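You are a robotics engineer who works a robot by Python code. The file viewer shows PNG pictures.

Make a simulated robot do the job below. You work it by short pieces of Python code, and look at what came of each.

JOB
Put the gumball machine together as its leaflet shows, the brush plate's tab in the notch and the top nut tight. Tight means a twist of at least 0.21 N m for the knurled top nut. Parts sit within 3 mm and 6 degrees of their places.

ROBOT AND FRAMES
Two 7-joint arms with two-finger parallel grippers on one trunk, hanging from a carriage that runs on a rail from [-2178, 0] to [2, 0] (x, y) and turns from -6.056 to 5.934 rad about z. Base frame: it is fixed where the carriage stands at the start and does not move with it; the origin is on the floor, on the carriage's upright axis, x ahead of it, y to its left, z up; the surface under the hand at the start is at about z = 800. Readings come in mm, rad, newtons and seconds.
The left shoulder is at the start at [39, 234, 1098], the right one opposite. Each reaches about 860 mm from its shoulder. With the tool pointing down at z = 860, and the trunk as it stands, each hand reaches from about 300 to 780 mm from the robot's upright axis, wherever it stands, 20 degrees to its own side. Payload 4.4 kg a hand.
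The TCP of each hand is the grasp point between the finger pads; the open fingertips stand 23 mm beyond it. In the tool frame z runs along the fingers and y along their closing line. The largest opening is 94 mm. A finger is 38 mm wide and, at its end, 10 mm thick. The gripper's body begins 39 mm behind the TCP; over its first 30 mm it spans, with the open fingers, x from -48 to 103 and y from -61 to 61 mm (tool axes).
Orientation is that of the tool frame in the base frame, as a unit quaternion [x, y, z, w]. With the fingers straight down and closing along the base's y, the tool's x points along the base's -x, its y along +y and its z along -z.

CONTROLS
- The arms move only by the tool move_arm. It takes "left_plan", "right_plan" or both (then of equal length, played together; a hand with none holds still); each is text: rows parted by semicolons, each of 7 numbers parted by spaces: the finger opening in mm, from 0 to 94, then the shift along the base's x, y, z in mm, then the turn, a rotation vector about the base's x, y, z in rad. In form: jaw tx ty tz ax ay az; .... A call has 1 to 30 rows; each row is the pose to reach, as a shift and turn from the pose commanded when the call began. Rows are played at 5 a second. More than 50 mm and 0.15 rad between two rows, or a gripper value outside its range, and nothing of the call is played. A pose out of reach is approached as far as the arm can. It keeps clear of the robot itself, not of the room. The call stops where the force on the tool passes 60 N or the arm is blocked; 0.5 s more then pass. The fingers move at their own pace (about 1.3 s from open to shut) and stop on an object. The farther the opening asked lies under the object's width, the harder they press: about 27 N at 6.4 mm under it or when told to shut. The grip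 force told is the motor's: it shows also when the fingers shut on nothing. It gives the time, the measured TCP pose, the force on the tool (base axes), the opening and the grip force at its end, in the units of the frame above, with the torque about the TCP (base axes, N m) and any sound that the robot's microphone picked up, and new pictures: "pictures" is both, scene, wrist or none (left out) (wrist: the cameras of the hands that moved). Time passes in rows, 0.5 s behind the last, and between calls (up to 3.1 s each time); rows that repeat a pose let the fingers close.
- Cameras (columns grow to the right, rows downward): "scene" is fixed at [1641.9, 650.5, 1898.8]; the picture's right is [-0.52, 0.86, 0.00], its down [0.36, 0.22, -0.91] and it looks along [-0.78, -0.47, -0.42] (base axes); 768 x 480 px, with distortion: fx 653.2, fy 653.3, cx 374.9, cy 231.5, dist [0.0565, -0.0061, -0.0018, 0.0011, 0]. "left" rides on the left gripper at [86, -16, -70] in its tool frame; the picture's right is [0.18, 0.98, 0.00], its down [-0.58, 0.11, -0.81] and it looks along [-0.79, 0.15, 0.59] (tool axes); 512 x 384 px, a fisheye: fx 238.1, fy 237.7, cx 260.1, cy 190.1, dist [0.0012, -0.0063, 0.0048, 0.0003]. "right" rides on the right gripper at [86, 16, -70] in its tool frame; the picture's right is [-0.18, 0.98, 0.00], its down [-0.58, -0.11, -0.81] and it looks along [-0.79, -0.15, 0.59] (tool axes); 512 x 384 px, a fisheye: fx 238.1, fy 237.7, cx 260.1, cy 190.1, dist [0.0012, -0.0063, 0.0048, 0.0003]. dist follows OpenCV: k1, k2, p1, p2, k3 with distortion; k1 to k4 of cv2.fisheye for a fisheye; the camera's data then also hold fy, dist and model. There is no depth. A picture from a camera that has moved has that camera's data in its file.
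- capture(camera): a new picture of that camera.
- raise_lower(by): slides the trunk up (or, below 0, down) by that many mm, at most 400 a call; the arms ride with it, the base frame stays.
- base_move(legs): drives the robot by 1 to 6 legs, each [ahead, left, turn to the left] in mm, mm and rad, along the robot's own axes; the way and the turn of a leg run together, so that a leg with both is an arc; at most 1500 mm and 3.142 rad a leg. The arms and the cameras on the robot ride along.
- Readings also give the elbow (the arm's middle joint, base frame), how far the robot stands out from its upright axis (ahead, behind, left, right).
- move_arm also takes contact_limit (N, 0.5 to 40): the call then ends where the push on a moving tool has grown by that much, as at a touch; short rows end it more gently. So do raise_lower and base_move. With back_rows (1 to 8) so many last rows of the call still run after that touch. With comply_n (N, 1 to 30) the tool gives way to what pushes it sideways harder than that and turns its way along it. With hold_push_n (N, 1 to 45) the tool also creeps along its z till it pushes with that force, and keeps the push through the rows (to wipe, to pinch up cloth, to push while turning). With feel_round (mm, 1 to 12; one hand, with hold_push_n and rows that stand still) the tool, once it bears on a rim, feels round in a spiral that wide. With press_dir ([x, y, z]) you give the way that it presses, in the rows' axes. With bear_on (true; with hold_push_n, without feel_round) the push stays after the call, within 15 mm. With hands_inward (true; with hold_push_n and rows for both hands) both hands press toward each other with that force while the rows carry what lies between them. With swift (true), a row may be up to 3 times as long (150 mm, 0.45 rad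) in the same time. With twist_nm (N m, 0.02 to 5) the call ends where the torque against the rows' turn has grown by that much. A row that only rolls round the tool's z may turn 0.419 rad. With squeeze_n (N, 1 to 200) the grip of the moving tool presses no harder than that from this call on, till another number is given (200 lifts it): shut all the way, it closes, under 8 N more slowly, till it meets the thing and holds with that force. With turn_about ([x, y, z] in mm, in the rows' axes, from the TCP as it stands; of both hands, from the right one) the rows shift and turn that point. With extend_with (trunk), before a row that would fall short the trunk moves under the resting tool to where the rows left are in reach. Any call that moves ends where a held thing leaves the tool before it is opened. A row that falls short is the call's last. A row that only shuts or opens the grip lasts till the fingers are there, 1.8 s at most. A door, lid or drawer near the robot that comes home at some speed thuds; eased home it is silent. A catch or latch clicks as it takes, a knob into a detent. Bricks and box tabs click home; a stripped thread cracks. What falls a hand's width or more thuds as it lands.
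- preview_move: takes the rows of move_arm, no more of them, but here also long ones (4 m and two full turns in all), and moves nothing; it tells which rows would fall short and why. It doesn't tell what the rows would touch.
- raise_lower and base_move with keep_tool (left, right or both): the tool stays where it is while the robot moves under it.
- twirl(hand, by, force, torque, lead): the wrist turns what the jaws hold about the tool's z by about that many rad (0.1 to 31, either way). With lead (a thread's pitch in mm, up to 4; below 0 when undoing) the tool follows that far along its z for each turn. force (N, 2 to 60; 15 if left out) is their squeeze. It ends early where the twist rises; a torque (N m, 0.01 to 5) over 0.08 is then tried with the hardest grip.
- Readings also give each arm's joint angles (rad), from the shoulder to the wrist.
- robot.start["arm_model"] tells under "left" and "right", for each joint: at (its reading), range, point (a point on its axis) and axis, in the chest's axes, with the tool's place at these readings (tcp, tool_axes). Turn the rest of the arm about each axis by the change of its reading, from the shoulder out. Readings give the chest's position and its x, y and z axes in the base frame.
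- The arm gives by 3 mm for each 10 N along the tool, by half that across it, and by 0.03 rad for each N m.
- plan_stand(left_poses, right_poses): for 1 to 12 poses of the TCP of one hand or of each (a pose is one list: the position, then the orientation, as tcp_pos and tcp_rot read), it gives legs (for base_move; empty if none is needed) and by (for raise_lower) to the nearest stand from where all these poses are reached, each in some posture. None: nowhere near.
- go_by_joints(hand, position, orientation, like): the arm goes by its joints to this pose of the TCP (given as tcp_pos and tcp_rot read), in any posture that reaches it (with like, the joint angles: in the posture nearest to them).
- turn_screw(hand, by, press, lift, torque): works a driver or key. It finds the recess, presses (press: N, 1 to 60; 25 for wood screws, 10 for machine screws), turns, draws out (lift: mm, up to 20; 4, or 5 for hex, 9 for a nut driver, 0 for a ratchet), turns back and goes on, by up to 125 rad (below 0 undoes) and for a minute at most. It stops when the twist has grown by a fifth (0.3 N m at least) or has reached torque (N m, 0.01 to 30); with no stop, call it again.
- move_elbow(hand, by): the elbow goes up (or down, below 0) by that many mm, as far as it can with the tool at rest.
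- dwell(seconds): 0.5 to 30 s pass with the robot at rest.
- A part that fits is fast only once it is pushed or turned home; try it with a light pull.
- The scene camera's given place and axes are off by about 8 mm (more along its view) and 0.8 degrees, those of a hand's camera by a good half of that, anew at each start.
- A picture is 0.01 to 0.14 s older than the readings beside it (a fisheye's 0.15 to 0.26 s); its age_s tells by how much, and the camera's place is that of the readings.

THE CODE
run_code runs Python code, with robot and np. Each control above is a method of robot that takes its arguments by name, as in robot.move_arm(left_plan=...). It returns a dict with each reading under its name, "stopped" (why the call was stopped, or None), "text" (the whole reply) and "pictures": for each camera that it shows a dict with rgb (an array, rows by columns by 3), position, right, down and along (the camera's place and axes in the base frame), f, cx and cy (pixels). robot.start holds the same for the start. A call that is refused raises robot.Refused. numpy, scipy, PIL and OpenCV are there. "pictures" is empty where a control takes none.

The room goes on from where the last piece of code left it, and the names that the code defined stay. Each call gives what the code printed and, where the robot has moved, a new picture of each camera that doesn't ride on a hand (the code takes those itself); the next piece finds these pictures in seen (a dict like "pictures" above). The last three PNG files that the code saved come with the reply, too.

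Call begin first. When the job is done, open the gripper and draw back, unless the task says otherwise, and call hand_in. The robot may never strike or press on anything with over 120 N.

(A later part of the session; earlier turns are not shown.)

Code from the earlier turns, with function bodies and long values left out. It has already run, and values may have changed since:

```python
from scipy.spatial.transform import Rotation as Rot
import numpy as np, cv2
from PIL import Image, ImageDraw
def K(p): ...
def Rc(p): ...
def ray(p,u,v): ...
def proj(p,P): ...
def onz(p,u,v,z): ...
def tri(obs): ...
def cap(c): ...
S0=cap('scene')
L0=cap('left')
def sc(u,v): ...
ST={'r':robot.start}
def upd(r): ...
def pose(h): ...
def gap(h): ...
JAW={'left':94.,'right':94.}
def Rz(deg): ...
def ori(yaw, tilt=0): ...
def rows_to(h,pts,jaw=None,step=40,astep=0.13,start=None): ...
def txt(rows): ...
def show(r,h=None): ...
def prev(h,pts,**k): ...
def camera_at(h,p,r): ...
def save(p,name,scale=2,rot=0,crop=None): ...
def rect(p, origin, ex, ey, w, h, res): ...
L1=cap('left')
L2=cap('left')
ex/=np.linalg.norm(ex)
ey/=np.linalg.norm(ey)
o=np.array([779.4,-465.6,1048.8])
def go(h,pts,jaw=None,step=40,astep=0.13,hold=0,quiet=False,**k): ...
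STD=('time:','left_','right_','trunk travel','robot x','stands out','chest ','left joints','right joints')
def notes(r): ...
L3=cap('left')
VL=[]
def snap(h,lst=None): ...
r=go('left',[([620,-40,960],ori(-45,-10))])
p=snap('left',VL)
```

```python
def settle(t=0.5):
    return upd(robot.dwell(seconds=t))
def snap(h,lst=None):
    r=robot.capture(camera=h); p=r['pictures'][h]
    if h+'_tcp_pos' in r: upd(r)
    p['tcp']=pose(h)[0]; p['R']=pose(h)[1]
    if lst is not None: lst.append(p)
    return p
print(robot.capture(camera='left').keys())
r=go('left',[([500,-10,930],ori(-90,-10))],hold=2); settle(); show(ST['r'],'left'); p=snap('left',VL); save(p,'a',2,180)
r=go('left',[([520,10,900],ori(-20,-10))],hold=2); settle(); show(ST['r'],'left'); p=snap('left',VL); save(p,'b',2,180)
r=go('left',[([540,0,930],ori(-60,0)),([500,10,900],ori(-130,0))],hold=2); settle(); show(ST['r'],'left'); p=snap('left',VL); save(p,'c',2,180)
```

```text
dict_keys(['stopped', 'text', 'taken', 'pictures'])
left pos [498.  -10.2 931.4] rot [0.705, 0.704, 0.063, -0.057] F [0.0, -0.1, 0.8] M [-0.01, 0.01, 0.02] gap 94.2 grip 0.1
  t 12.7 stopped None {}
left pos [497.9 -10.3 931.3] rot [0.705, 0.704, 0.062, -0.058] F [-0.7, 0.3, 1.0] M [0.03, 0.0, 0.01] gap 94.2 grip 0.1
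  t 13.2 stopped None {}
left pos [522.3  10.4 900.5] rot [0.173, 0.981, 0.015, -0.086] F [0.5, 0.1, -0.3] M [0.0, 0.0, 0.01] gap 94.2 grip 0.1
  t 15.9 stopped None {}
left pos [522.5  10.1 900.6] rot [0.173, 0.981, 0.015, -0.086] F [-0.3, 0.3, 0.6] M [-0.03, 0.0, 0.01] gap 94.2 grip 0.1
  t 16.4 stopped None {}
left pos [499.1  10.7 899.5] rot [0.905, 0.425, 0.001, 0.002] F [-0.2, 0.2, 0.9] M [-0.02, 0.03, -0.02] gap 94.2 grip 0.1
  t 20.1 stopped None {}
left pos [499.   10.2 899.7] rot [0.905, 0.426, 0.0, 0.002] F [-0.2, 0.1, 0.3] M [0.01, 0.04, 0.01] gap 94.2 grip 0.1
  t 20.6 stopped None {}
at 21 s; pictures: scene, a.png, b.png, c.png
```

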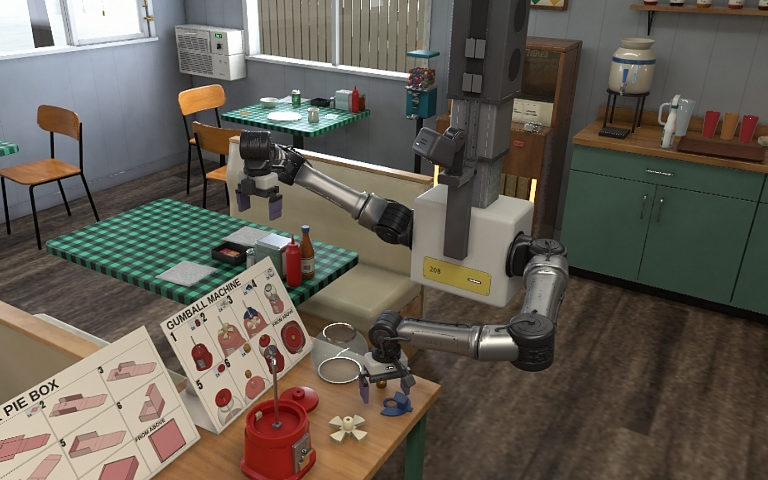

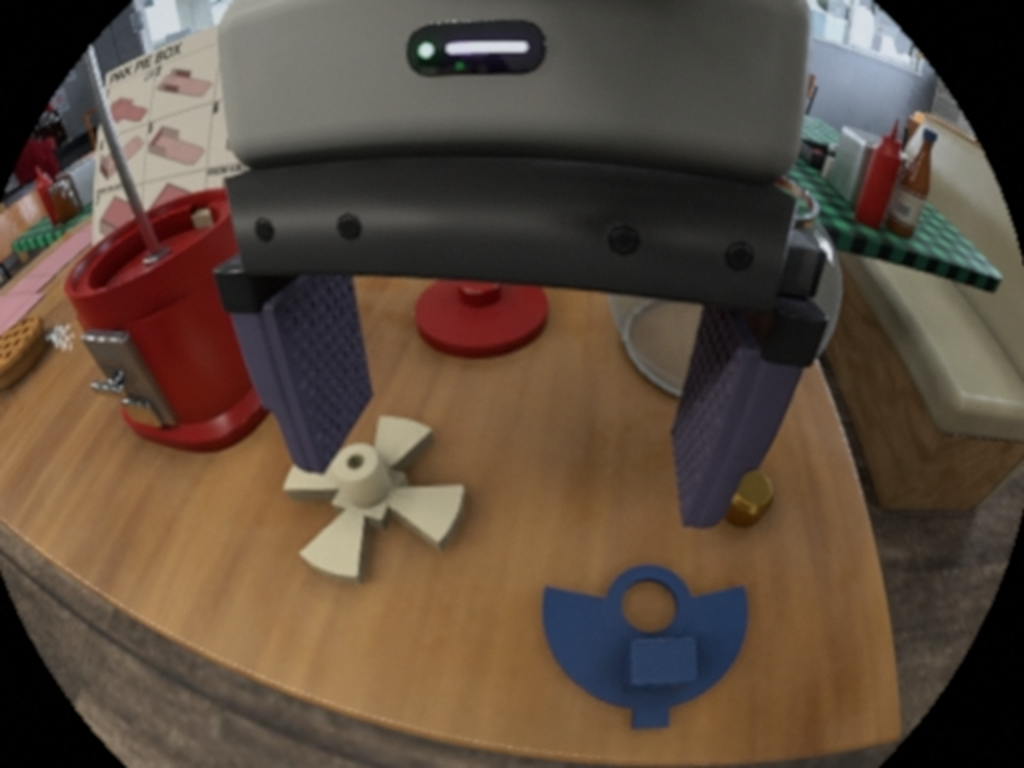

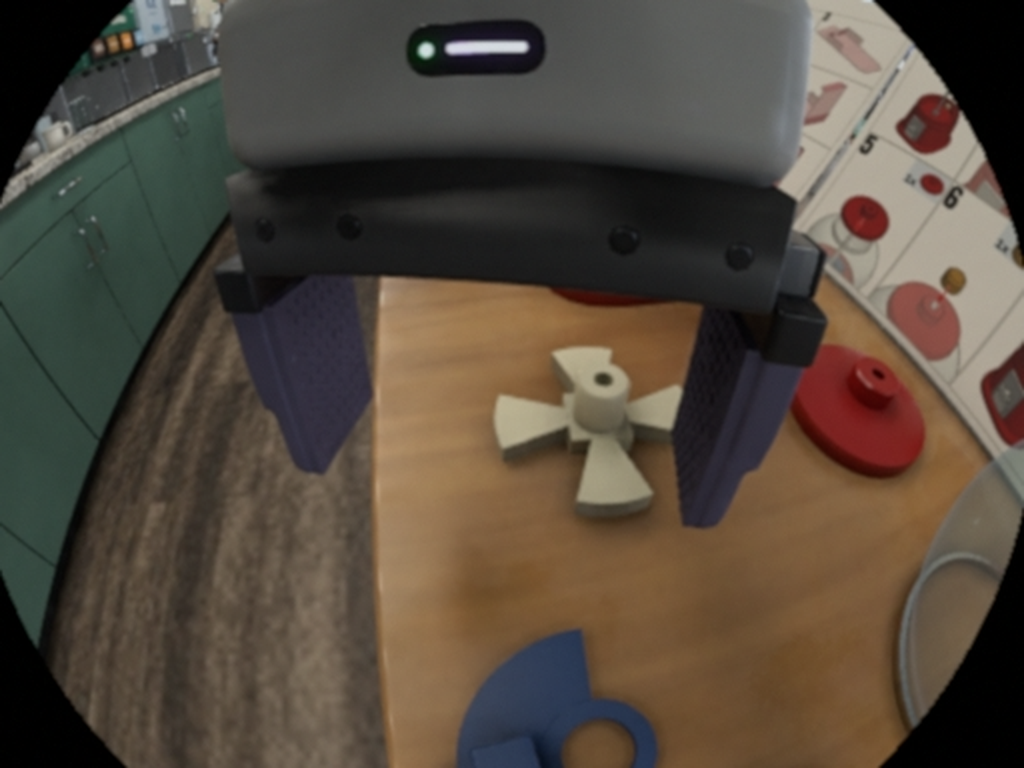

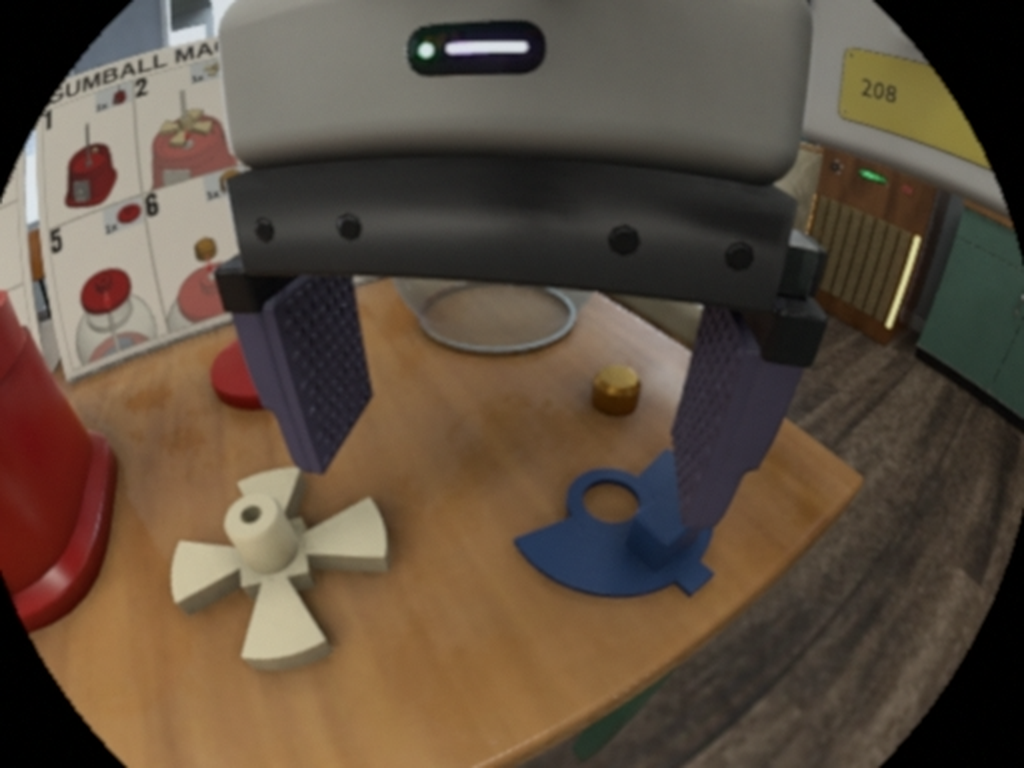

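```python
from scipy.optimize import least_squares
def uv2(U,V): return ((1023-U-0.5)/2,(767-V-0.5)/2)
OBS={ 'whole':{5:(407,628),6:(562,633),7:(355,461),8:(603,379),9:(251,514)},
 'lhole':{4:(467,618),5:(508,408),6:(803,476),8:(879,374)},
 'bring':{5:(660,735),7:(649,604),9:(611,499)},
 'nut':{5:(755,632),7:(756,487),9:(618,378)},
 'bA':{5:(574,724),7:(546,587),8:(581,629),9:(515,541)},
 'bB':{5:(740,716),7:(745,587),9:(669,451)},
 'N1':{5:(419,563),6:(619,575),7:(380,417),8:(682,386),9:(238,482)},
 'N2':{5:(470,578),6:(655,623),7:(432,430),9:(298,468)},
 'W1':{5:(503,638),6:(638,706),7:(464,485),8:(653,493),9:(371,497)},
 'W2':{5:(485,690),6:(579,743),7:(442,543),8:(576,502),9:(386,559)},
 'S1':{5:(414,722),6:(489,720),7:(357,577),8:(503,449),9:(327,641)},
 'S2':{5:(360,700),6:(455,661),7:(300,553),8:(499,395),9:(242,657)},
 'E1':{5:(335,634),6:(484,585),7:(284,488),8:(552,353),9:(177,603)},
 'E2':{5:(358,590),6:(541,557),8:(611,348),9:(179,542)},
 'rodtop':{0:(1023-141,767-457),5:(54,143)},
 'sq':{0:(1023-237,767-252),4:(143,594),5:(177,393),7:(156,256)},
 'leafbl':{1:(293,686),2:(268,708),3:(148,707),4:(293,507),9:(68,379)},
 'd5':{1:(329,543),2:(302,548),3:(174,558),8:(868,146),9:(56,241)},
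 'd6':{1:(459,567),2:(445,578),3:(292,599),4:(406,391),6:(830,230),8:(953,197),9:(152,206)},
 'lnut':{1:(508,650),2:(501,669),3:(346,699),4:(450,459),6:(845,320),8:(953,280),9:(205,248)},
 'lnut2':{1:(568,579),2:(569,591),3:(413,626),4:(495,399),6:(915,280)},
}
def corr(p,d,e=None):
    q=dict(p); R=Rc(p)
    pos=p['position']+R@d[:3]; R=R@Rot.from_rotvec(d[3:6]).as_matrix()
    if e is not None:
        pos=pos+e[:3]; R=Rot.from_rotvec(e[3:]).as_matrix()@R
    q['position']=pos; q['right'],q['down'],q['along']=R.T
    return q
def BA(views,OBS,sig=0.5,verbose=True):
    names=list(OBS); ids=sorted({i for n in names for i in OBS[n]})
    X0=np.array([tri([(views[i],*uv2(*OBS[n][i])) for i in OBS[n]])[0] for n in names])
    def f(x):
        d=x[:6]; E=x[6:6+6*len(ids)].reshape(-1,6); X=x[6+6*len(ids):].reshape(-1,3)
        res=[]
        for k,i in enumerate(ids):
            q=corr(views[i],d,E[k]); js=[j for j,n in enumerate(names) if i in OBS[n]]
            res.append(((proj(q,X[js])-np.array([uv2(*OBS[names[j]][i]) for j in js]))/sig).ravel())
        res.append(d[:3]/3); res.append(d[3:]/0.006); res.append((E[:,:3]/0.3).ravel()); res.append((E[:,3:]/0.002).ravel())
        return np.concatenate(res)
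    s=least_squares(f,np.r_[np.zeros(6+6*len(ids)),X0.ravel()],loss='soft_l1',x_scale='jac')
    x=s.x; X=x[6+6*len(ids):].reshape(-1,3)
    C=np.linalg.inv(s.jac.T@s.jac)
    if verbose:
        print('d',x[:3],np.degrees(x[3:6]),'sd',np.sqrt(np.diag(C))[:3],np.degrees(np.sqrt(np.diag(C))[3:6]),'rms',np.sqrt(np.mean(s.fun**2)))
        print(np.c_[x[6:6+6*len(ids)].reshape(-1,6)[:,:3],np.degrees(x[6:6+6*len(ids)].reshape(-1,6)[:,3:])])
        for n,P in zip(names,X): print(n,P)
    return x[:6],dict(zip(names,X))
dL,PT=BA(VL,OBS)
```

```text
d [ 2.88 -0.58 -8.61] [-0.42 -0.3  -0.05] sd [0.49 1.77 1.41] [0.18 0.15 0.09] rms 0.7960095907633051
[[ 0.08  0.03  0.04 -0.01 -0.07  0.05]
 [-0.05  0.04 -0.02  0.04  0.05 -0.01]
 [ 0.08  0.01 -0.06  0.06 -0.03  0.04]
 [-0.01 -0.01  0.01 -0.   -0.04 -0.04]
 [-0.01 -0.08 -0.02 -0.17  0.07  0.03]
 [ 0.02 -0.1   0.32 -0.54 -0.03  0.03]
 [-0.64  0.17  0.07  0.04  0.4  -0.39]
 [-0.01  0.   -0.24  0.06 -0.01 -0.07]
 [ 0.14 -0.04 -0.02  0.04 -0.03  0.1 ]
 [ 0.04 -0.02 -0.03  0.01 -0.01 -0.03]]
whole [582.25 -41.98 842.57]
lhole [ 557.61 -208.17  838.71]
bring [438.43  -4.97 812.24]
nut [384.36 -66.77 822.96]
bA [486.16  -9.04 809.33]
bB [388.72 -16.57 808.7 ]
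N1 [592.48 -90.39 818.07]
N2 [560.37 -86.97 817.35]
W1 [533.55 -52.4  819.15]
W2 [537.8  -20.21 816.76]
S1 [571.     5.89 818.02]
S2 [603.6    2.13 819.18]
E1 [629.86 -31.77 817.73]
E2 [625.52 -63.83 818.95]
rodtop [ 755.61 -120.1  1082.  ]
sq [ 753.61 -119.82  911.94]
leafbl [ 755.37 -293.39  812.77]
d5 [ 744.66 -356.41  918.52]
d6 [ 644.9  -361.45  918.44]
lnut [ 601.68 -337.23  870.09]
lnut2 [ 567.95 -366.57  918.85]
at 21 s; pictures: none, as the robot has not moved
```

```python
r=go('left',[([520,10,1000],ori(-90,0)),([560,20,1100],ori(0,0))],hold=1)
prev('right',[([480,-300,1230],ori(45,20)),([540,-150,1200],ori(90,35))])
print(ST['r']['right_joint angles'])
```

```text
left pos [ 560.8   19.2 1100.4] rot [0.002, 1.0, -0.002, -0.002] F [-0.3, -0.2, 0.1] M [0.0, -0.01, 0.02] gap 94.2 grip 0.2
  t 24.8 stopped None {}
right hand would fall short: row 8, 9, 10, 11, 12, 13, 14 (row 8: joint 6, 7 at its end (1 is at the shoulder); short by 9.0 mm and 0.052 rad; another posture of the arm reaches the last pose; with extend_with the robot looks for a place from which the rows are in reach)
[2.538, 1.072, -1.995, 1.609, -1.105, 1.993, -2.601]
at 25 s; pictures: scene
```

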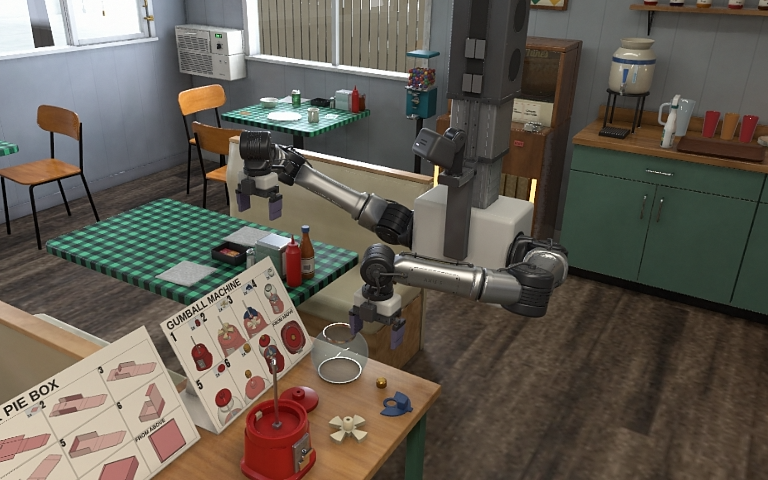

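```python
r=go('right',[([540,-290,1130],ori(0,0))],hold=2)
r=go('left',[([555,-40,1170],ori(-60,20)),([540,-140,1190],ori(-90,35))],hold=2); settle(); show(ST['r'])
p=snap('left',VL); save(p,'b',2,180)
q=corr(p,dL)
P,Rr=pose('right')
# rectify on the right tool's plane y=0 and on the near side y=+45
ims=[]
for yy in (0,45):
    org=P+Rr.apply([-110,yy,-230]); im=rect(q,org,Rr.apply([1,0,0]),Rr.apply([0,0,1]),240,270,3)
    im=np.ascontiguousarray(im)
    for x in range(-100,130,20):
        cv2.line(im,((x+110)*3,0),((x+110)*3,10),(255,255,0)); cv2.putText(im,str(x),((x+110)*3-10,22),0,0.35,(255,255,0))
    for z in range(-220,40,20):
        cv2.line(im,(0,(z+230)*3),(10,(z+230)*3),(255,255,0)); cv2.putText(im,str(z),(12,(z+230)*3+4),0,0.35,(255,255,0))
    for x in range(-100,130,20):
        for z in range(-220,40,20): cv2.circle(im,((x+110)*3,(z+230)*3),1,(255,255,0),-1)
    ims.append(im)
Image.fromarray(np.hstack(ims)).save('a.png')
```

```text
right pos [ 539.5 -287.6 1132.6] rot [0.001, 1.0, 0.0, -0.001] F [0.3, 0.6, 0.4] M [-0.01, -0.01, 0.0] gap 94.0 grip 0.1
  t 26.6 stopped None {}
  !! short by 3.6
left pos [ 540.8 -140.3 1188.8] rot [0.675, 0.674, -0.212, 0.214] F [0.3, 0.0, 0.1] M [-0.01, -0.01, 0.04] gap 94.2 grip 0.0
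  t 29.8 stopped None {}
left pos [ 540.8 -140.3 1188.6] rot [0.674, 0.674, -0.211, 0.214] F [-0.7, 0.1, 0.9] M [0.0, 0.01, 0.02] gap 94.2 grip 0.0
right pos [ 540.7 -288.5 1133.7] rot [0.0, 1.0, 0.0, 0.0] F [1.0, -0.9, -0.1] M [0.0, 0.02, 0.0] gap 94.0 grip 0.0
  t 30.3 stopped None {}
at 30 s; pictures: scene, b.png, a.png
```

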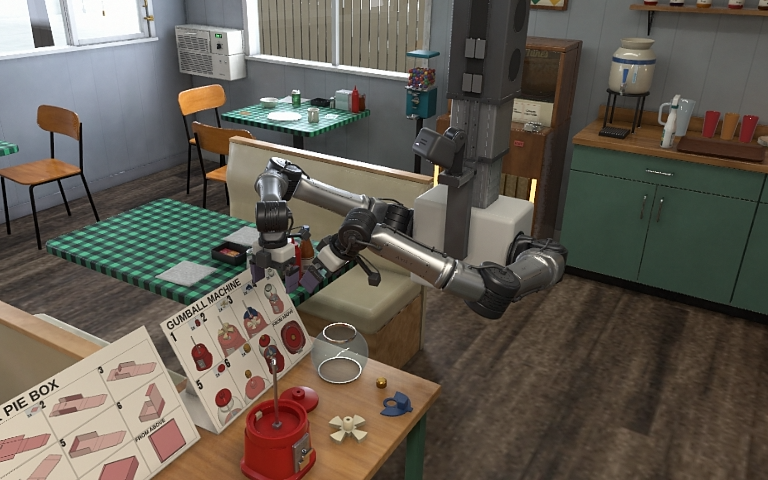

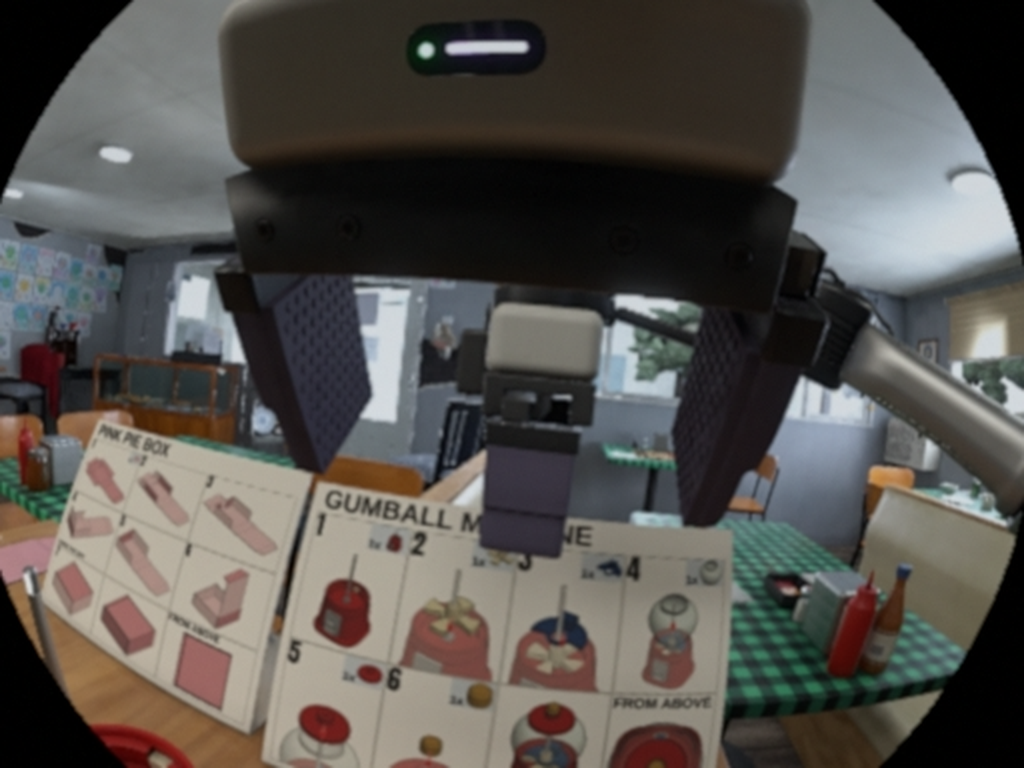

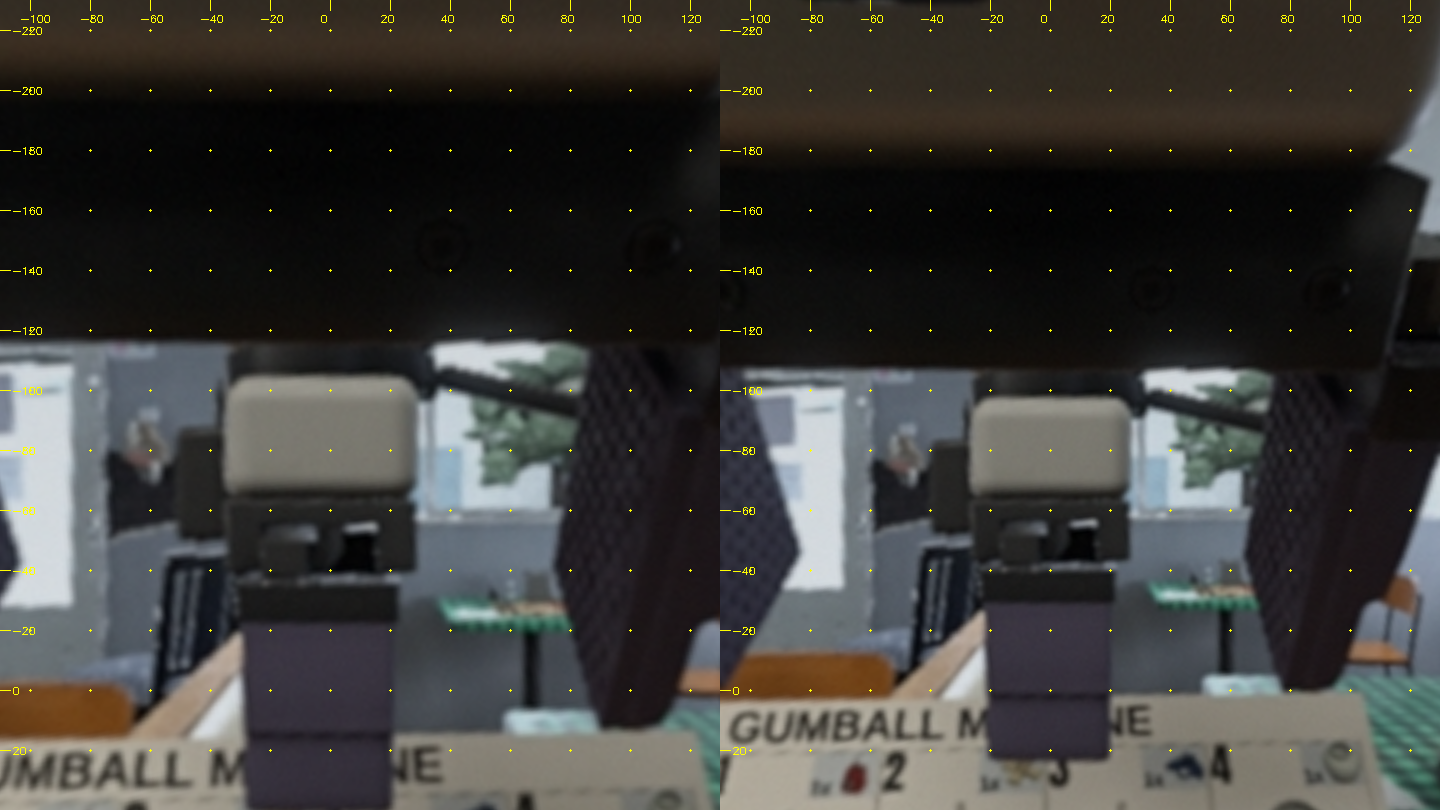

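```python
AM=robot.start['arm_model']
def fk(h,q,chest=None,head=0.):
    m=AM[h]; R=np.eye(3); t=np.zeros(3); pts=[]
    for i in range(7):
        a=np.array(m['axis'][i]); a=a/np.linalg.norm(a); c=np.array(m['point'][i])
        pts.append(R@c+t)
        Ri=Rot.from_rotvec(a*(q[i]-m['at'][i])).as_matrix(); ti=c-Ri@c
        t=R@ti+t; R=R@Ri
    p=R@np.array(m['tcp'])+t; Rt=R@np.array(m['tool_axes']).T
    H=Rz(head).as_matrix(); c=np.array([0,0,1098.]) if chest is None else np.array(chest,float)
    return H@p+c, Rot.from_matrix(H@Rt), np.array(pts)@H.T+c
def ik(h,p,r,q0,chest=None,head=0.,w=0.3):
    rg=np.array(AM[h]['range']); q0=np.array(q0,float)
    def f(q):
        P,R,_=fk(h,q,chest,head)
        return np.r_[P-p,(R*r.inv()).as_rotvec()*200,w*(q-q0)]
    s=least_squares(f,np.clip(q0,rg[:,0]+.06,rg[:,1]-.06),bounds=(rg[:,0]+.05,rg[:,1]-.05))
    P,R,pts=fk(h,s.x,chest,head)
    return s.x,np.linalg.norm(s.fun[:6]),pts[3]
r=ST['r']
print(fk('right',r['right_joint angles'],r['chest position'])[0],r['right_tcp_pos'],r['right_joint angles'],r['right_elbow'])
print('corner',tri([(corr(VL[7],dL),*uv2(900,735)),(corr(VL[9],dL),*uv2(862,480))]))
tests=[('wheel pick y-7',[575,-42,845],ori(-7,45)),('wheel top y0',[745,-120,1130],ori(0,45)),('wheel seat y0',[745,-120,940],ori(0,45)),
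('wheel top y45',[745,-120,1130],ori(45,45)),('wheel seat y45',[745,-120,940],ori(45,45)),('wheel top y80',[745,-120,1130],ori(80,45)),('wheel seat y80',[745,-120,940],ori(80,45)),
('brush pick',[438,30,840],ori(-90,22)),('brush top',[754,-155,1120],ori(90,22)),('brush seat',[754,-155,945],ori(90,22)),
('globe pick',[390,-190,940],ori(0,0)),('globe top',[754,-120,1240],ori(0,0)),('globe seat',[754,-120,1060],ori(0,0)),('lid',[557,-208,845],ori(0,0)),('nut',[384,-67,835],ori(0,0))]
for head,cz in ((30,1098),(30,1180),(45,1150)):
    print('head',head,cz)
    for n,p,R in tests:
        q,e,el=ik('right',np.array(p,float),R,[1.5,0.5,-1.4,1.2,1.7,-1.6,0.5],[0,0,cz],head)
        print('%-16s'%n,q,round(e,1),el.round())
```

```text
[ 539.12 -288.72 1133.67] [540.7, -288.5, 1133.7] [2.22, 0.782, -2.023, 1.587, -1.126, 1.599, -2.433] [276.3, -478.9, 1273.7]
corner (array([295.09,  66.64, 802.39]), [array([0., 0.]), array([-0., -0.])])
head 30 1098
wheel pick y-7   [ 1.08  1.04 -1.44  2.21  0.44 -1.68  1.81] 0.0 [ 473. -352. 1000.]
wheel top y0     [ 1.67  1.15 -1.28  1.72  0.98 -1.54  1.  ] 0.0 [ 471. -379. 1125.]
wheel seat y0    [ 1.31  1.21 -1.37  1.8   0.74 -1.24  1.25] 0.0 [ 458. -398. 1063.]
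wheel top y45    [ 1.6   1.25 -1.19  1.6   1.52 -1.2   0.09] 0.0 [ 450. -411. 1114.]
wheel seat y45   [ 1.32  1.32 -1.38  1.68  1.41 -0.74  0.14] 0.0 [ 433. -431. 1073.]
wheel top y80    [ 1.5   1.15 -1.01  1.31  1.92 -1.43 -0.67] 0.0 [ 471. -381. 1102.]
wheel seat y80   [ 1.14  1.23 -1.1   1.4   2.   -1.05 -0.89] 0.0 [ 449. -407. 1047.]
brush pick       [ 0.94  0.76 -1.13  2.03  1.21 -1.96  2.95] 80.7 [ 481. -268.  938.]
brush top        [ 1.69  1.05 -1.2   1.12  1.74 -1.79 -0.9 ] 0.0 [ 488. -348. 1134.]
brush seat       [ 1.37  1.15 -1.26  1.26  1.77 -1.44 -0.96] 0.0 [ 472. -378. 1070.]
globe pick       [ 2.57  1.67 -2.52  2.46  1.7  -1.7   1.37] 44.4 [ 348. -502. 1068.]
globe top        [ 2.2   0.69 -1.95  0.72  1.86 -1.96  0.52] 0.0 [ 480. -242. 1271.]
globe seat       [ 1.71  0.95 -1.43  1.17  1.55 -1.84  0.75] 0.0 [ 503. -311. 1136.]
lid              [ 1.31  1.5  -1.57  2.06  1.43 -1.35  1.1 ] 0.0 [ 386. -476. 1083.]
nut              [ 2.    0.91 -2.52  2.46  1.3  -1.    2.02] 13.5 [ 496. -312. 1178.]
head 30 1180
wheel pick y-7   [ 0.94  0.99 -1.49  2.08  0.28 -1.57  1.87] 0.0 [ 463. -344. 1044.]
wheel top y0     [ 1.51  1.2  -1.32  1.79  0.9  -1.41  1.1 ] 0.0 [ 463. -393. 1179.]
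wheel seat y0    [ 1.16  1.17 -1.39  1.75  0.6  -1.12  1.35] 0.0 [ 458. -391. 1115.]
wheel top y45    [ 1.47  1.31 -1.27  1.67  1.49 -1.    0.11] 0.0 [ 438. -427. 1177.]
wheel seat y45   [ 1.19  1.28 -1.44  1.63  1.33 -0.56  0.16] 0.0 [ 437. -423. 1133.]
wheel top y80    [ 1.35  1.21 -1.06  1.39  1.96 -1.26 -0.75] 0.0 [ 458. -401. 1160.]
wheel seat y80   [ 0.96  1.18 -1.06  1.34  2.01 -0.95 -1.01] 0.0 [ 447. -400. 1096.]
brush pick       [ 0.66  0.67 -1.    1.97  0.91 -1.96  2.95] 57.1 [ 434. -265.  945.]
brush top        [ 1.53  1.12 -1.22  1.22  1.76 -1.63 -0.91] 0.0 [ 479. -369. 1183.]
brush seat       [ 1.23  1.13 -1.29  1.23  1.77 -1.28 -1.03] 0.0 [ 470. -375. 1125.]
globe pick       [ 2.19  1.62 -2.52  2.46  1.41 -1.41  1.38] 35.2 [ 351. -501. 1159.]
globe top        [ 1.94  0.86 -1.55  1.    1.61 -1.96  0.68] 0.0 [ 500. -285. 1278.]
globe seat       [ 1.57  0.99 -1.45  1.24  1.53 -1.69  0.77] 0.0 [ 500. -323. 1184.]
lid              [ 1.17  1.42 -1.65  1.97  1.32 -1.16  1.12] 0.0 [ 402. -461. 1144.]
nut              [ 0.93  1.1  -1.54  2.39  0.97 -1.42  1.85] 0.0 [ 449. -381. 1062.]
head 45 1150
wheel pick y-7   [ 0.99  1.35 -1.62  2.3   0.33 -1.58  2.09] 0.0 [ 514. -325. 1087.]
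wheel top y0     [ 1.6   1.61 -1.32  1.95  0.97 -1.46  1.08] 0.0 [ 470. -392. 1158.]
wheel seat y0    [ 1.33  1.61 -1.62  1.95  0.65 -1.08  1.46] 0.0 [ 471. -391. 1144.]
wheel top y45    [ 1.65  1.72 -1.36  1.81  1.55 -1.06  0.1 ] 0.0 [ 440. -421. 1154.]
wheel seat y45   [ 1.38  1.72 -1.68  1.81  1.39 -0.49  0.19] 0.0 [ 441. -420. 1151.]
wheel top y80    [ 1.66  1.65 -1.38  1.54  2.07 -1.25 -0.74] 0.0 [ 460. -403. 1156.]
wheel seat y80   [ 1.46  1.65 -1.74  1.54  2.31 -0.79 -1.12] 0.0 [ 460. -402. 1145.]
brush pick       [ 0.22  0.9  -0.49  2.22  0.94 -1.96  2.95] 76.1 [ 452. -283.  918.]
brush top        [ 1.62  1.54 -1.26  1.39  1.82 -1.68 -0.87] 0.0 [ 488. -371. 1161.]
brush seat       [ 1.38  1.58 -1.54  1.44  1.92 -1.19 -1.02] 0.0 [ 478. -383. 1146.]
globe pick       [ 2.27  2.3  -2.15  2.46  1.49 -1.96  1.11] 67.8 [ 288. -463.  988.]
globe top        [ 2.52  1.18 -2.18  1.2   1.77 -1.96  0.73] 0.0 [ 511. -297. 1274.]
globe seat       [ 1.57  1.41 -1.36  1.46  1.55 -1.78  0.83] 0.0 [ 515. -333. 1156.]
lid              [ 1.27  1.85 -1.81  2.13  1.35 -1.09  1.11] 0.0 [ 403. -450. 1165.]
nut              [ 1.77  1.33 -2.52  2.46  1.08 -1.08  1.99] 34.4 [ 525. -315. 1146.]
at 30 s; pictures: none, as the robot has not moved
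```

```python
print(ST['r']['left_joint angles'])
tests=[('wheel pick y-97',[583,-36,843],ori(-97,45)),('wheel top',[754,-114,1130],ori(-90,45)),('wheel seat',[754,-114,940],ori(-90,45)),
('wheel pick y-7',[575,-42,845],ori(-7,45)),('wheel top y0',[745,-120,1130],ori(0,45)),('wheel seat y0',[745,-120,940],ori(0,45)),
('brush pick',[438,30,840],ori(-90,22)),('brush mid',[600,-50,1120],ori(0,22)),('brush top',[754,-155,1120],ori(90,22)),('brush seat',[754,-155,945],ori(90,22)),
('globe pick',[390,-190,940],ori(-30,0)),('globe top',[754,-120,1240],ori(-30,0)),('globe seat',[754,-120,1060],ori(-30,0)),('lid',[557,-208,845],ori(-30,0)),('nut',[384,-67,835],ori(-30,0))]
for head,cz in ((-35,1098),(-45,1098),(-45,1180),(-60,1180)):
    print('head',head,cz)
    for n,p,R in tests:
        q,e,el=ik('left',np.array(p,float),R,[1.5,0.5,-1.4,1.2,1.7,-1.6,0.5],[0,0,cz],head)
        print('%-16s'%n,q,round(e,1),el.round())
```

```text
[1.751, 0.038, -1.201, 1.208, 1.815, -1.407, -0.332]
head -35 1098
wheel pick y-97  [ 1.02  1.23 -1.31  1.89  1.79 -0.7  -0.67] 0.0 [ 474.  373. 1026.]
wheel top        [ 1.56  0.79 -1.05  1.11  1.8  -1.39 -0.63] 0.0 [ 541.  209. 1110.]
wheel seat       [ 1.22  0.84 -1.07  1.21  1.79 -1.1  -0.77] 0.0 [ 529.  235. 1020.]
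wheel pick y-7   [ 1.08  0.99 -1.42  2.19  0.42 -1.6   1.69] 0.0 [505. 294. 992.]
wheel top y0     [ 1.75  0.72 -1.43  1.45  0.91 -1.62  1.24] 0.0 [ 538.  181. 1156.]
wheel seat y0    [ 1.41  0.76 -1.45  1.54  0.68 -1.45  1.43] 0.0 [ 540.  194. 1055.]
brush pick       [ 1.2   1.38 -1.59  2.44  1.17 -1.01  0.16] 0.0 [ 453.  410. 1061.]
brush mid        [ 1.77  0.91 -1.33  1.88  1.41 -1.91  1.5 ] 0.0 [ 528.  256. 1155.]
brush top        [ 1.85  0.1  -2.    0.18  1.68 -1.95  2.14] 15.8 [ 472.  -31. 1189.]
brush seat       [ 1.58  0.17 -1.68  0.29  1.38 -1.81  2.27] 0.0 [ 492.  -20. 1099.]
globe pick       [ 1.5   0.51 -1.48  2.04  1.54 -1.65  1.61] 0.0 [ 536.  101. 1077.]
globe top        [ 2.03  0.22 -1.76  0.18  1.73 -1.95  0.04] 14.9 [ 472.   19. 1258.]
globe seat       [ 1.73  0.54 -1.49  0.83  1.56 -1.78  0.39] 0.0 [ 534.  113. 1154.]
lid              [ 1.38  0.55 -1.53  1.53  1.41 -1.5   1.07] 0.0 [ 534.  117. 1034.]
nut              [ 1.2   0.82 -1.5   2.33  1.25 -1.59  1.58] 0.0 [525. 228. 999.]
head -45 1098
wheel pick y-97  [ 1.17  1.51 -1.57  2.01  1.9  -0.53 -0.74] 0.0 [ 493.  364. 1076.]
wheel top        [ 1.52  1.09 -1.04  1.31  1.84 -1.37 -0.55] 0.0 [ 560.  223. 1104.]
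wheel seat       [ 1.16  1.16 -1.11  1.39  1.89 -0.99 -0.73] 0.0 [ 547.  253. 1041.]
wheel pick y-7   [ 1.07  1.23 -1.49  2.31  0.42 -1.58  1.83] 0.0 [ 533.  284. 1027.]
wheel top y0     [ 1.72  0.98 -1.37  1.63  0.89 -1.72  1.26] 0.0 [ 565.  182. 1139.]
wheel seat y0    [ 1.36  1.03 -1.41  1.71  0.68 -1.49  1.49] 0.0 [ 562.  200. 1058.]
brush pick       [ 0.71  1.63 -1.19  2.46  1.23 -0.85  0.1 ] 19.8 [ 469.  393. 1100.]
brush mid        [ 1.8   1.16 -1.33  2.01  1.45 -1.96  1.55] 0.0 [ 549.  252. 1145.]
brush top        [ 1.99  0.47 -2.12  0.64  1.8  -1.96  2.38] 0.0 [ 526.   14. 1223.]
brush seat       [ 1.57  0.62 -1.57  0.87  1.36 -1.89  2.56] 0.0 [ 559.   46. 1097.]
globe pick       [ 1.49  0.73 -1.46  2.18  1.55 -1.65  1.71] 0.0 [ 565.   85. 1076.]
globe top        [ 2.16  0.58 -1.93  0.6   1.86 -1.96  0.25] 0.0 [ 520.   67. 1271.]
globe seat       [ 1.72  0.86 -1.45  1.11  1.55 -1.82  0.52] 0.0 [ 567.  136. 1141.]
lid              [ 1.34  0.8  -1.5   1.7   1.4  -1.5   1.16] 0.0 [ 564.  118. 1036.]
nut              [ 1.16  1.04 -1.5   2.46  1.22 -1.55  1.68] 0.0 [ 552.  213. 1014.]
head -45 1180
wheel pick y-97  [ 0.88  1.41 -1.46  1.88  1.95 -0.4  -0.91] 0.0 [ 503.  343. 1124.]
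wheel top        [ 1.36  1.14 -1.08  1.38  1.86 -1.2  -0.61] 0.0 [ 554.  244. 1158.]
wheel seat       [ 1.    1.11 -1.08  1.33  1.9  -0.88 -0.84] 0.0 [ 542.  247. 1089.]
wheel pick y-7   [ 0.91  1.16 -1.53  2.17  0.25 -1.48  1.91] 0.0 [ 528.  272. 1072.]
wheel top y0     [ 1.56  1.02 -1.38  1.7   0.81 -1.63  1.36] 0.0 [ 565.  195. 1184.]
wheel seat y0    [ 1.22  1.   -1.43  1.65  0.57 -1.38  1.58] 0.0 [ 558.  195. 1106.]
brush pick       [ 1.05  1.52 -1.8   2.41  0.81 -0.75  0.34] 0.0 [ 485.  373. 1149.]
brush mid        [ 1.59  1.22 -1.32  2.11  1.32 -1.83  1.59] 0.0 [ 546.  267. 1191.]
brush top        [ 1.78  0.59 -1.76  0.81  1.52 -1.96  2.51] 0.0 [ 551.   39. 1242.]
brush seat       [ 1.45  0.6  -1.59  0.82  1.35 -1.76  2.57] 0.0 [ 554.   40. 1139.]
globe pick       [ 1.29  0.72 -1.48  2.15  1.34 -1.6   1.68] 0.0 [ 558.   91. 1098.]
globe top        [ 1.91  0.76 -1.5   0.92  1.59 -1.96  0.44] 0.0 [ 555.  109. 1279.]
globe seat       [ 1.58  0.9  -1.46  1.18  1.53 -1.68  0.54] 0.0 [ 570.  148. 1187.]
lid              [ 1.22  0.76 -1.54  1.62  1.3  -1.37  1.14] 0.0 [ 555.  111. 1080.]
nut              [ 0.97  1.   -1.55  2.34  1.   -1.45  1.63] 0.0 [ 538.  216. 1052.]
head -60 1180
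wheel pick y-97  [ 0.2   1.75 -1.14  1.99  0.4   0.19  0.74] 0.0 [ 549.  265. 1221.]
wheel top        [ 1.57  1.61 -1.39  1.57  2.01 -1.09 -0.63] 0.0 [ 557.  255. 1186.]
wheel seat       [ 1.25  1.56 -1.61  1.52  2.28 -0.63 -1.02] 0.0 [ 563.  241. 1168.]
wheel pick y-7   [ 0.97  1.48 -1.78  2.31  0.19 -1.44  2.19] 0.0 [ 568.  224. 1138.]
wheel top y0     [ 1.53  1.44 -1.34  1.9   0.84 -1.66  1.4 ] 0.0 [ 581.  198. 1184.]
wheel seat y0    [ 1.21  1.41 -1.53  1.85  0.61 -1.33  1.73] 0.0 [ 582.  189. 1149.]
brush pick       [ 0.8   1.82 -1.83  2.46  0.47 -0.5   0.64] 7.1 [ 519.  311. 1217.]
brush mid        [ 1.61  1.64 -1.3   2.27  1.37 -1.84  1.6 ] 0.0 [ 550.  266. 1189.]
brush top        [ 1.98  1.06 -1.96  1.19  1.6  -1.96  2.68] 0.0 [ 592.   67. 1251.]
brush seat       [ 1.38  1.08 -1.52  1.19  1.38 -1.78  2.73] 0.0 [ 597.   67. 1143.]
globe pick       [ 1.24  1.06 -1.47  2.36  1.33 -1.55  1.81] 0.0 [ 593.   66. 1116.]
globe top        [ 2.22  1.18 -1.85  1.22  1.69 -1.96  0.55] 0.0 [ 583.  129. 1276.]
globe seat       [ 1.53  1.34 -1.4   1.43  1.54 -1.7   0.62] 0.0 [ 591.  160. 1181.]
lid              [ 1.16  1.15 -1.55  1.84  1.31 -1.28  1.26] 0.0 [ 591.  101. 1108.]
nut              [ 0.63  1.3  -1.31  2.46  0.92 -1.36  1.73] 8.1 [ 570.  186. 1079.]
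at 30 s; pictures: none, as the robot has not moved
```

```python
print('booth far corner',tri([(S0,231,139),(corr(VL[4],dL),*uv2(925,237)),(corr(VL[5],dL),*uv2(925,132))]))
print('bottle',tri([(S0,305,226),(corr(VL[4],dL),*uv2(940,313)),(corr(VL[3],dL),*uv2(965,463))]))
B,_=tri([(S0,231,139),(corr(VL[4],dL),*uv2(925,237))])
print('booth near top',onz(S0,432,180,B[2]))
s=cap('scene'); save(s,'a',3,0,(200,60,620,400))
print(ST['r']['text'])
```

```text
booth far corner (array([ -793.  , -1672.19,   911.52]), [array([ 3.8, -0.8]), array([3.7, 3.5]), array([-1.5, -3. ])])
bottle (array([ -17.22, -617.58,  970.39]), [array([ 5. , -2.7]), array([4.5, 3.8]), array([ 1.4, -4.5])])
booth near top [-891.64 -578.85  860.72]
time: 30.3
left_tcp_pos: [540.8, -140.3, 1188.6]
left_tcp_rot: [0.674, 0.674, -0.211, 0.214]
left_wrist_force: [-0.7, 0.1, 0.9]
left_mean force: [0.26, 0.27, 0.31]
left_moment: [0.0, 0.01, 0.02]
left_finger_gap: 94.2
left_finger_force: 0.0
left_joint angles: [1.751, 0.038, -1.201, 1.208, 1.815, -1.407, -0.332]
left_elbow: [406.2, 221.9, 1193.6]
right_tcp_pos: [540.7, -288.5, 1133.7]
right_tcp_rot: [0.0, 1.0, 0.0, 0.0]
right_wrist_force: [1.0, -0.9, -0.1]
right_mean force: [-0.01, 0.02, 0.29]
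right_moment: [0.0, 0.02, 0.0]
right_finger_gap: 94.0
right_finger_force: 0.0
right_joint angles: [2.22, 0.782, -2.023, 1.587, -1.126, 1.599, -2.433]
right_elbow: [276.3, -478.9, 1273.7]
trunk travel left (down, up): [-488.0, 282.0]
robot x, y, heading: [1.9, 1.1, 0.004]
stands out: [603.0, 94.0, 303.0, 560.0]
chest position: [-1.8, -0.2, 1111.3]
chest axes: [[1.0, 0.0, 0.0], [0.0, 1.0, 0.0], [0.0, 0.0, 1.0]]
at 30 s; pictures: a.png
```

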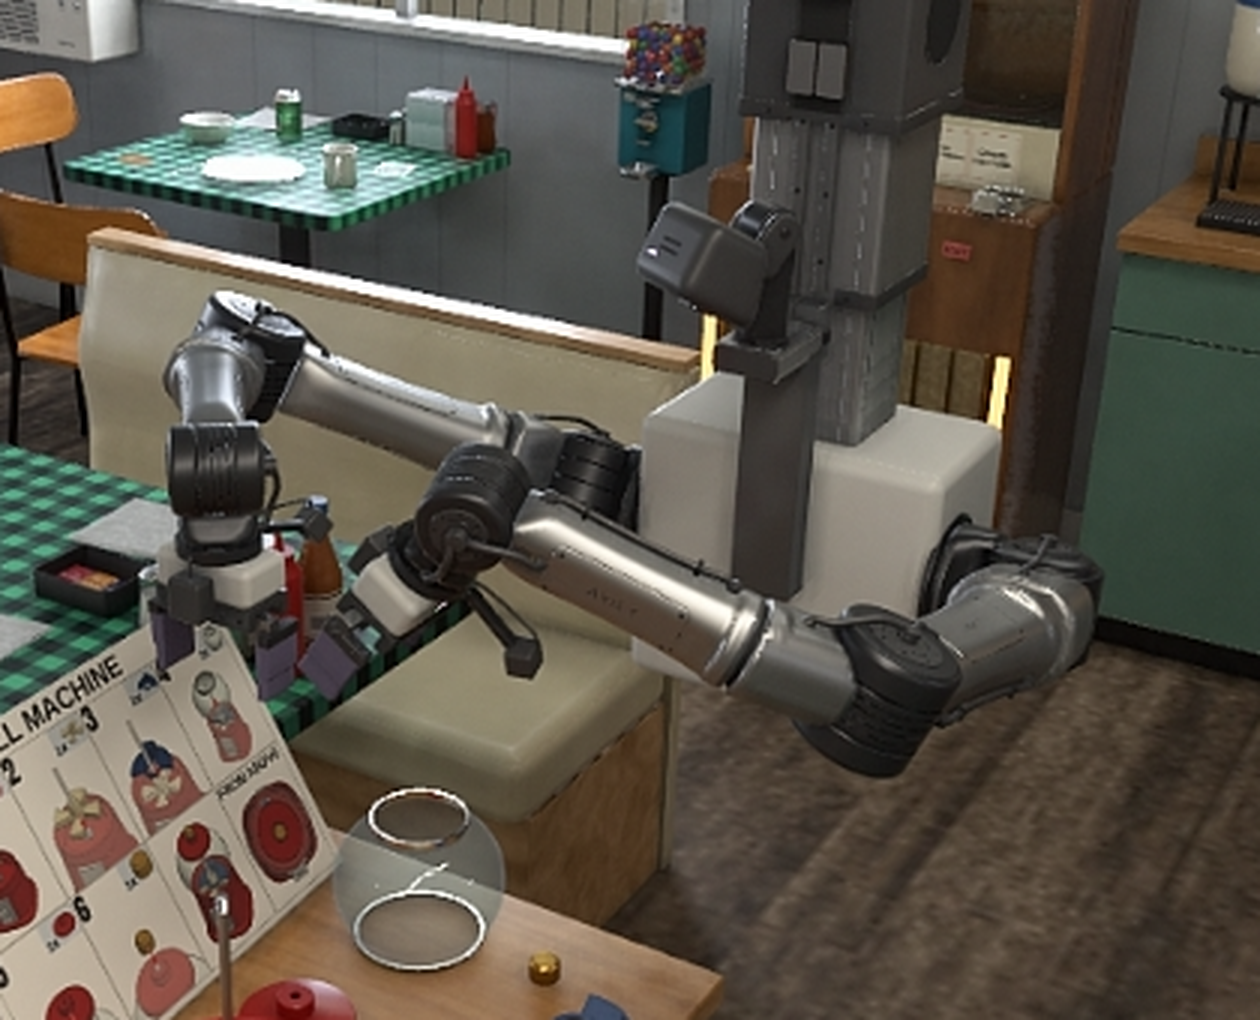

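```python
r=go('left',[([520,50,1180],ori(-40,15)),([450,330,1160],ori(0,0))],hold=1)
r=upd(robot.raise_lower(by=40)); show(r); notes(r)
r=upd(robot.base_move(legs=[[0,0,-0.70]])); print(r['text'])
```

```text
left pos [ 451.5  332.6 1159.4] rot [-0.003, 1.0, -0.003, 0.0] F [-0.2, -0.7, -0.3] M [-0.03, 0.03, 0.01] gap 94.2 grip 0.2
  t 34.2 stopped None {}
  !! short by 3.1
left pos [ 451.5  332.1 1199. ] rot [-0.002, 1.0, -0.003, 0.0] F [0.1, -0.1, -0.1] M [0.02, 0.01, -0.01] gap 94.2 grip 0.0
right pos [ 539.3 -287.2 1174.1] rot [0.0, 1.0, 0.0, 0.0] F [-0.2, -1.1, 0.8] M [0.0, -0.02, 0.01] gap 94.0 grip 0.0
  t 35.3 stopped None {}
time: 37.4
left_tcp_pos: [558.5, -39.7, 1199.4]
left_tcp_rot: [0.343, 0.939, -0.002, -0.003]
left_wrist_force: [-0.5, -0.4, -0.2]
left_moment: [0.01, 0.03, -0.02]
left_finger_gap: 94.2
left_finger_force: 0.0
left_joint angles: [2.039, 1.044, -1.56, 1.841, 1.925, -1.901, 0.862]
left_elbow: [527.9, 262.9, 1246.7]
right_tcp_pos: [224.5, -570.2, 1174.8]
right_tcp_rot: [0.346, 0.938, 0.0, 0.002]
right_wrist_force: [-0.4, -0.6, -0.1]
right_moment: [0.01, -0.02, 0.03]
right_finger_gap: 94.0
right_finger_force: 0.0
right_joint angles: [2.225, 0.78, -2.025, 1.583, -1.122, 1.6, -2.436]
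right_elbow: [-100.2, -540.8, 1312.6]
trunk travel left (down, up): [-526.0, 244.0]
robot x, y, heading: [-1.1, -0.7, -0.7]
stands out: [595.0, 94.0, 613.0, 560.0]
chest position: [-0.4, -0.8, 1147.8]
chest axes: [[0.7621, -0.6474, 0.0], [0.6474, 0.7621, -0.0004], [0.0003, 0.0003, 1.0]]
at 37 s; pictures: scene
```

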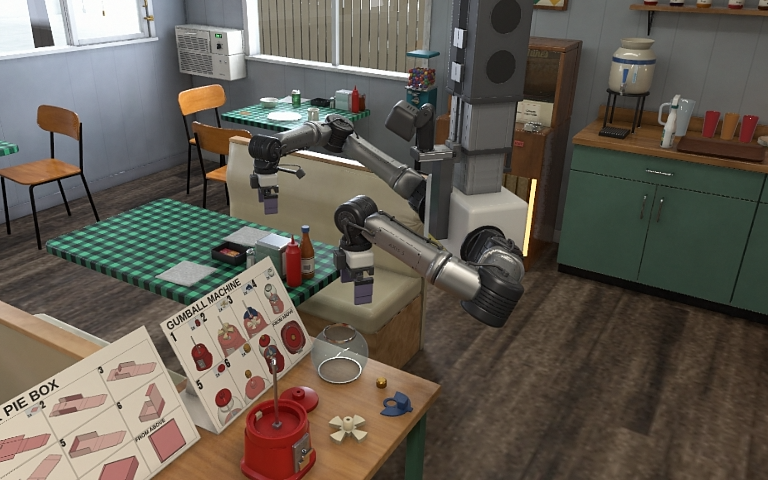

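```python
r=go('left',[([590,-40,1199],None)],hold=1)
assert np.linalg.norm(pose('left')[0]-[590,-40,1199])<4
V2=[]
def look(pts,name=None,lst=V2,h='left',**k):
    r=go(h,pts,hold=2,quiet=True,**k); settle(0.8); show(ST['r'],h)
    p=snap(h,lst)
    if name: save(p,name,2,180)
    return p
look([([740,-110,1150],ori(-90,0))],'a')
look([([750,-20,1150],ori(-90,20)),([750,-30,1020],ori(-90,25))],'b')
look([([670,-30,1020],ori(-50,25)),([660,-110,1020],ori(-10,25))],'c')
print(ST['r']['left_elbow'])
```

```text
left pos [ 589.8  -43.3 1199.8] rot [0.343, 0.939, -0.003, -0.003] F [-0.3, -0.3, 0.7] M [-0.01, 0.01, -0.03] gap 94.2 grip 0.1
  t 38.2 stopped None {}
  !! short by 3.4
left pos [ 739.1 -108.  1149.4] rot [0.707, 0.707, 0.0, 0.002] F [0.7, 0.2, -0.2] M [-0.01, 0.0, 0.04] gap 94.2 grip 0.0
  t 40.9 stopped None {}
left pos [ 750.6  -32.6 1020.1] rot [0.69, 0.691, -0.152, 0.153] F [0.5, 0.1, -0.1] M [0.0, 0.04, 0.02] gap 94.2 grip 0.0
  t 44.0 stopped None {}
  !! short by 3.3
left pos [ 660.7 -108.2 1022.6] rot [0.088, 0.972, -0.02, 0.215] F [0.4, -0.4, -0.1] M [-0.02, 0.01, 0.02] gap 94.2 grip 0.1
  t 47.8 stopped None {}
[546.9, 225.9, 1170.1]
at 48 s; pictures: scene, a.png, b.png, c.png
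```

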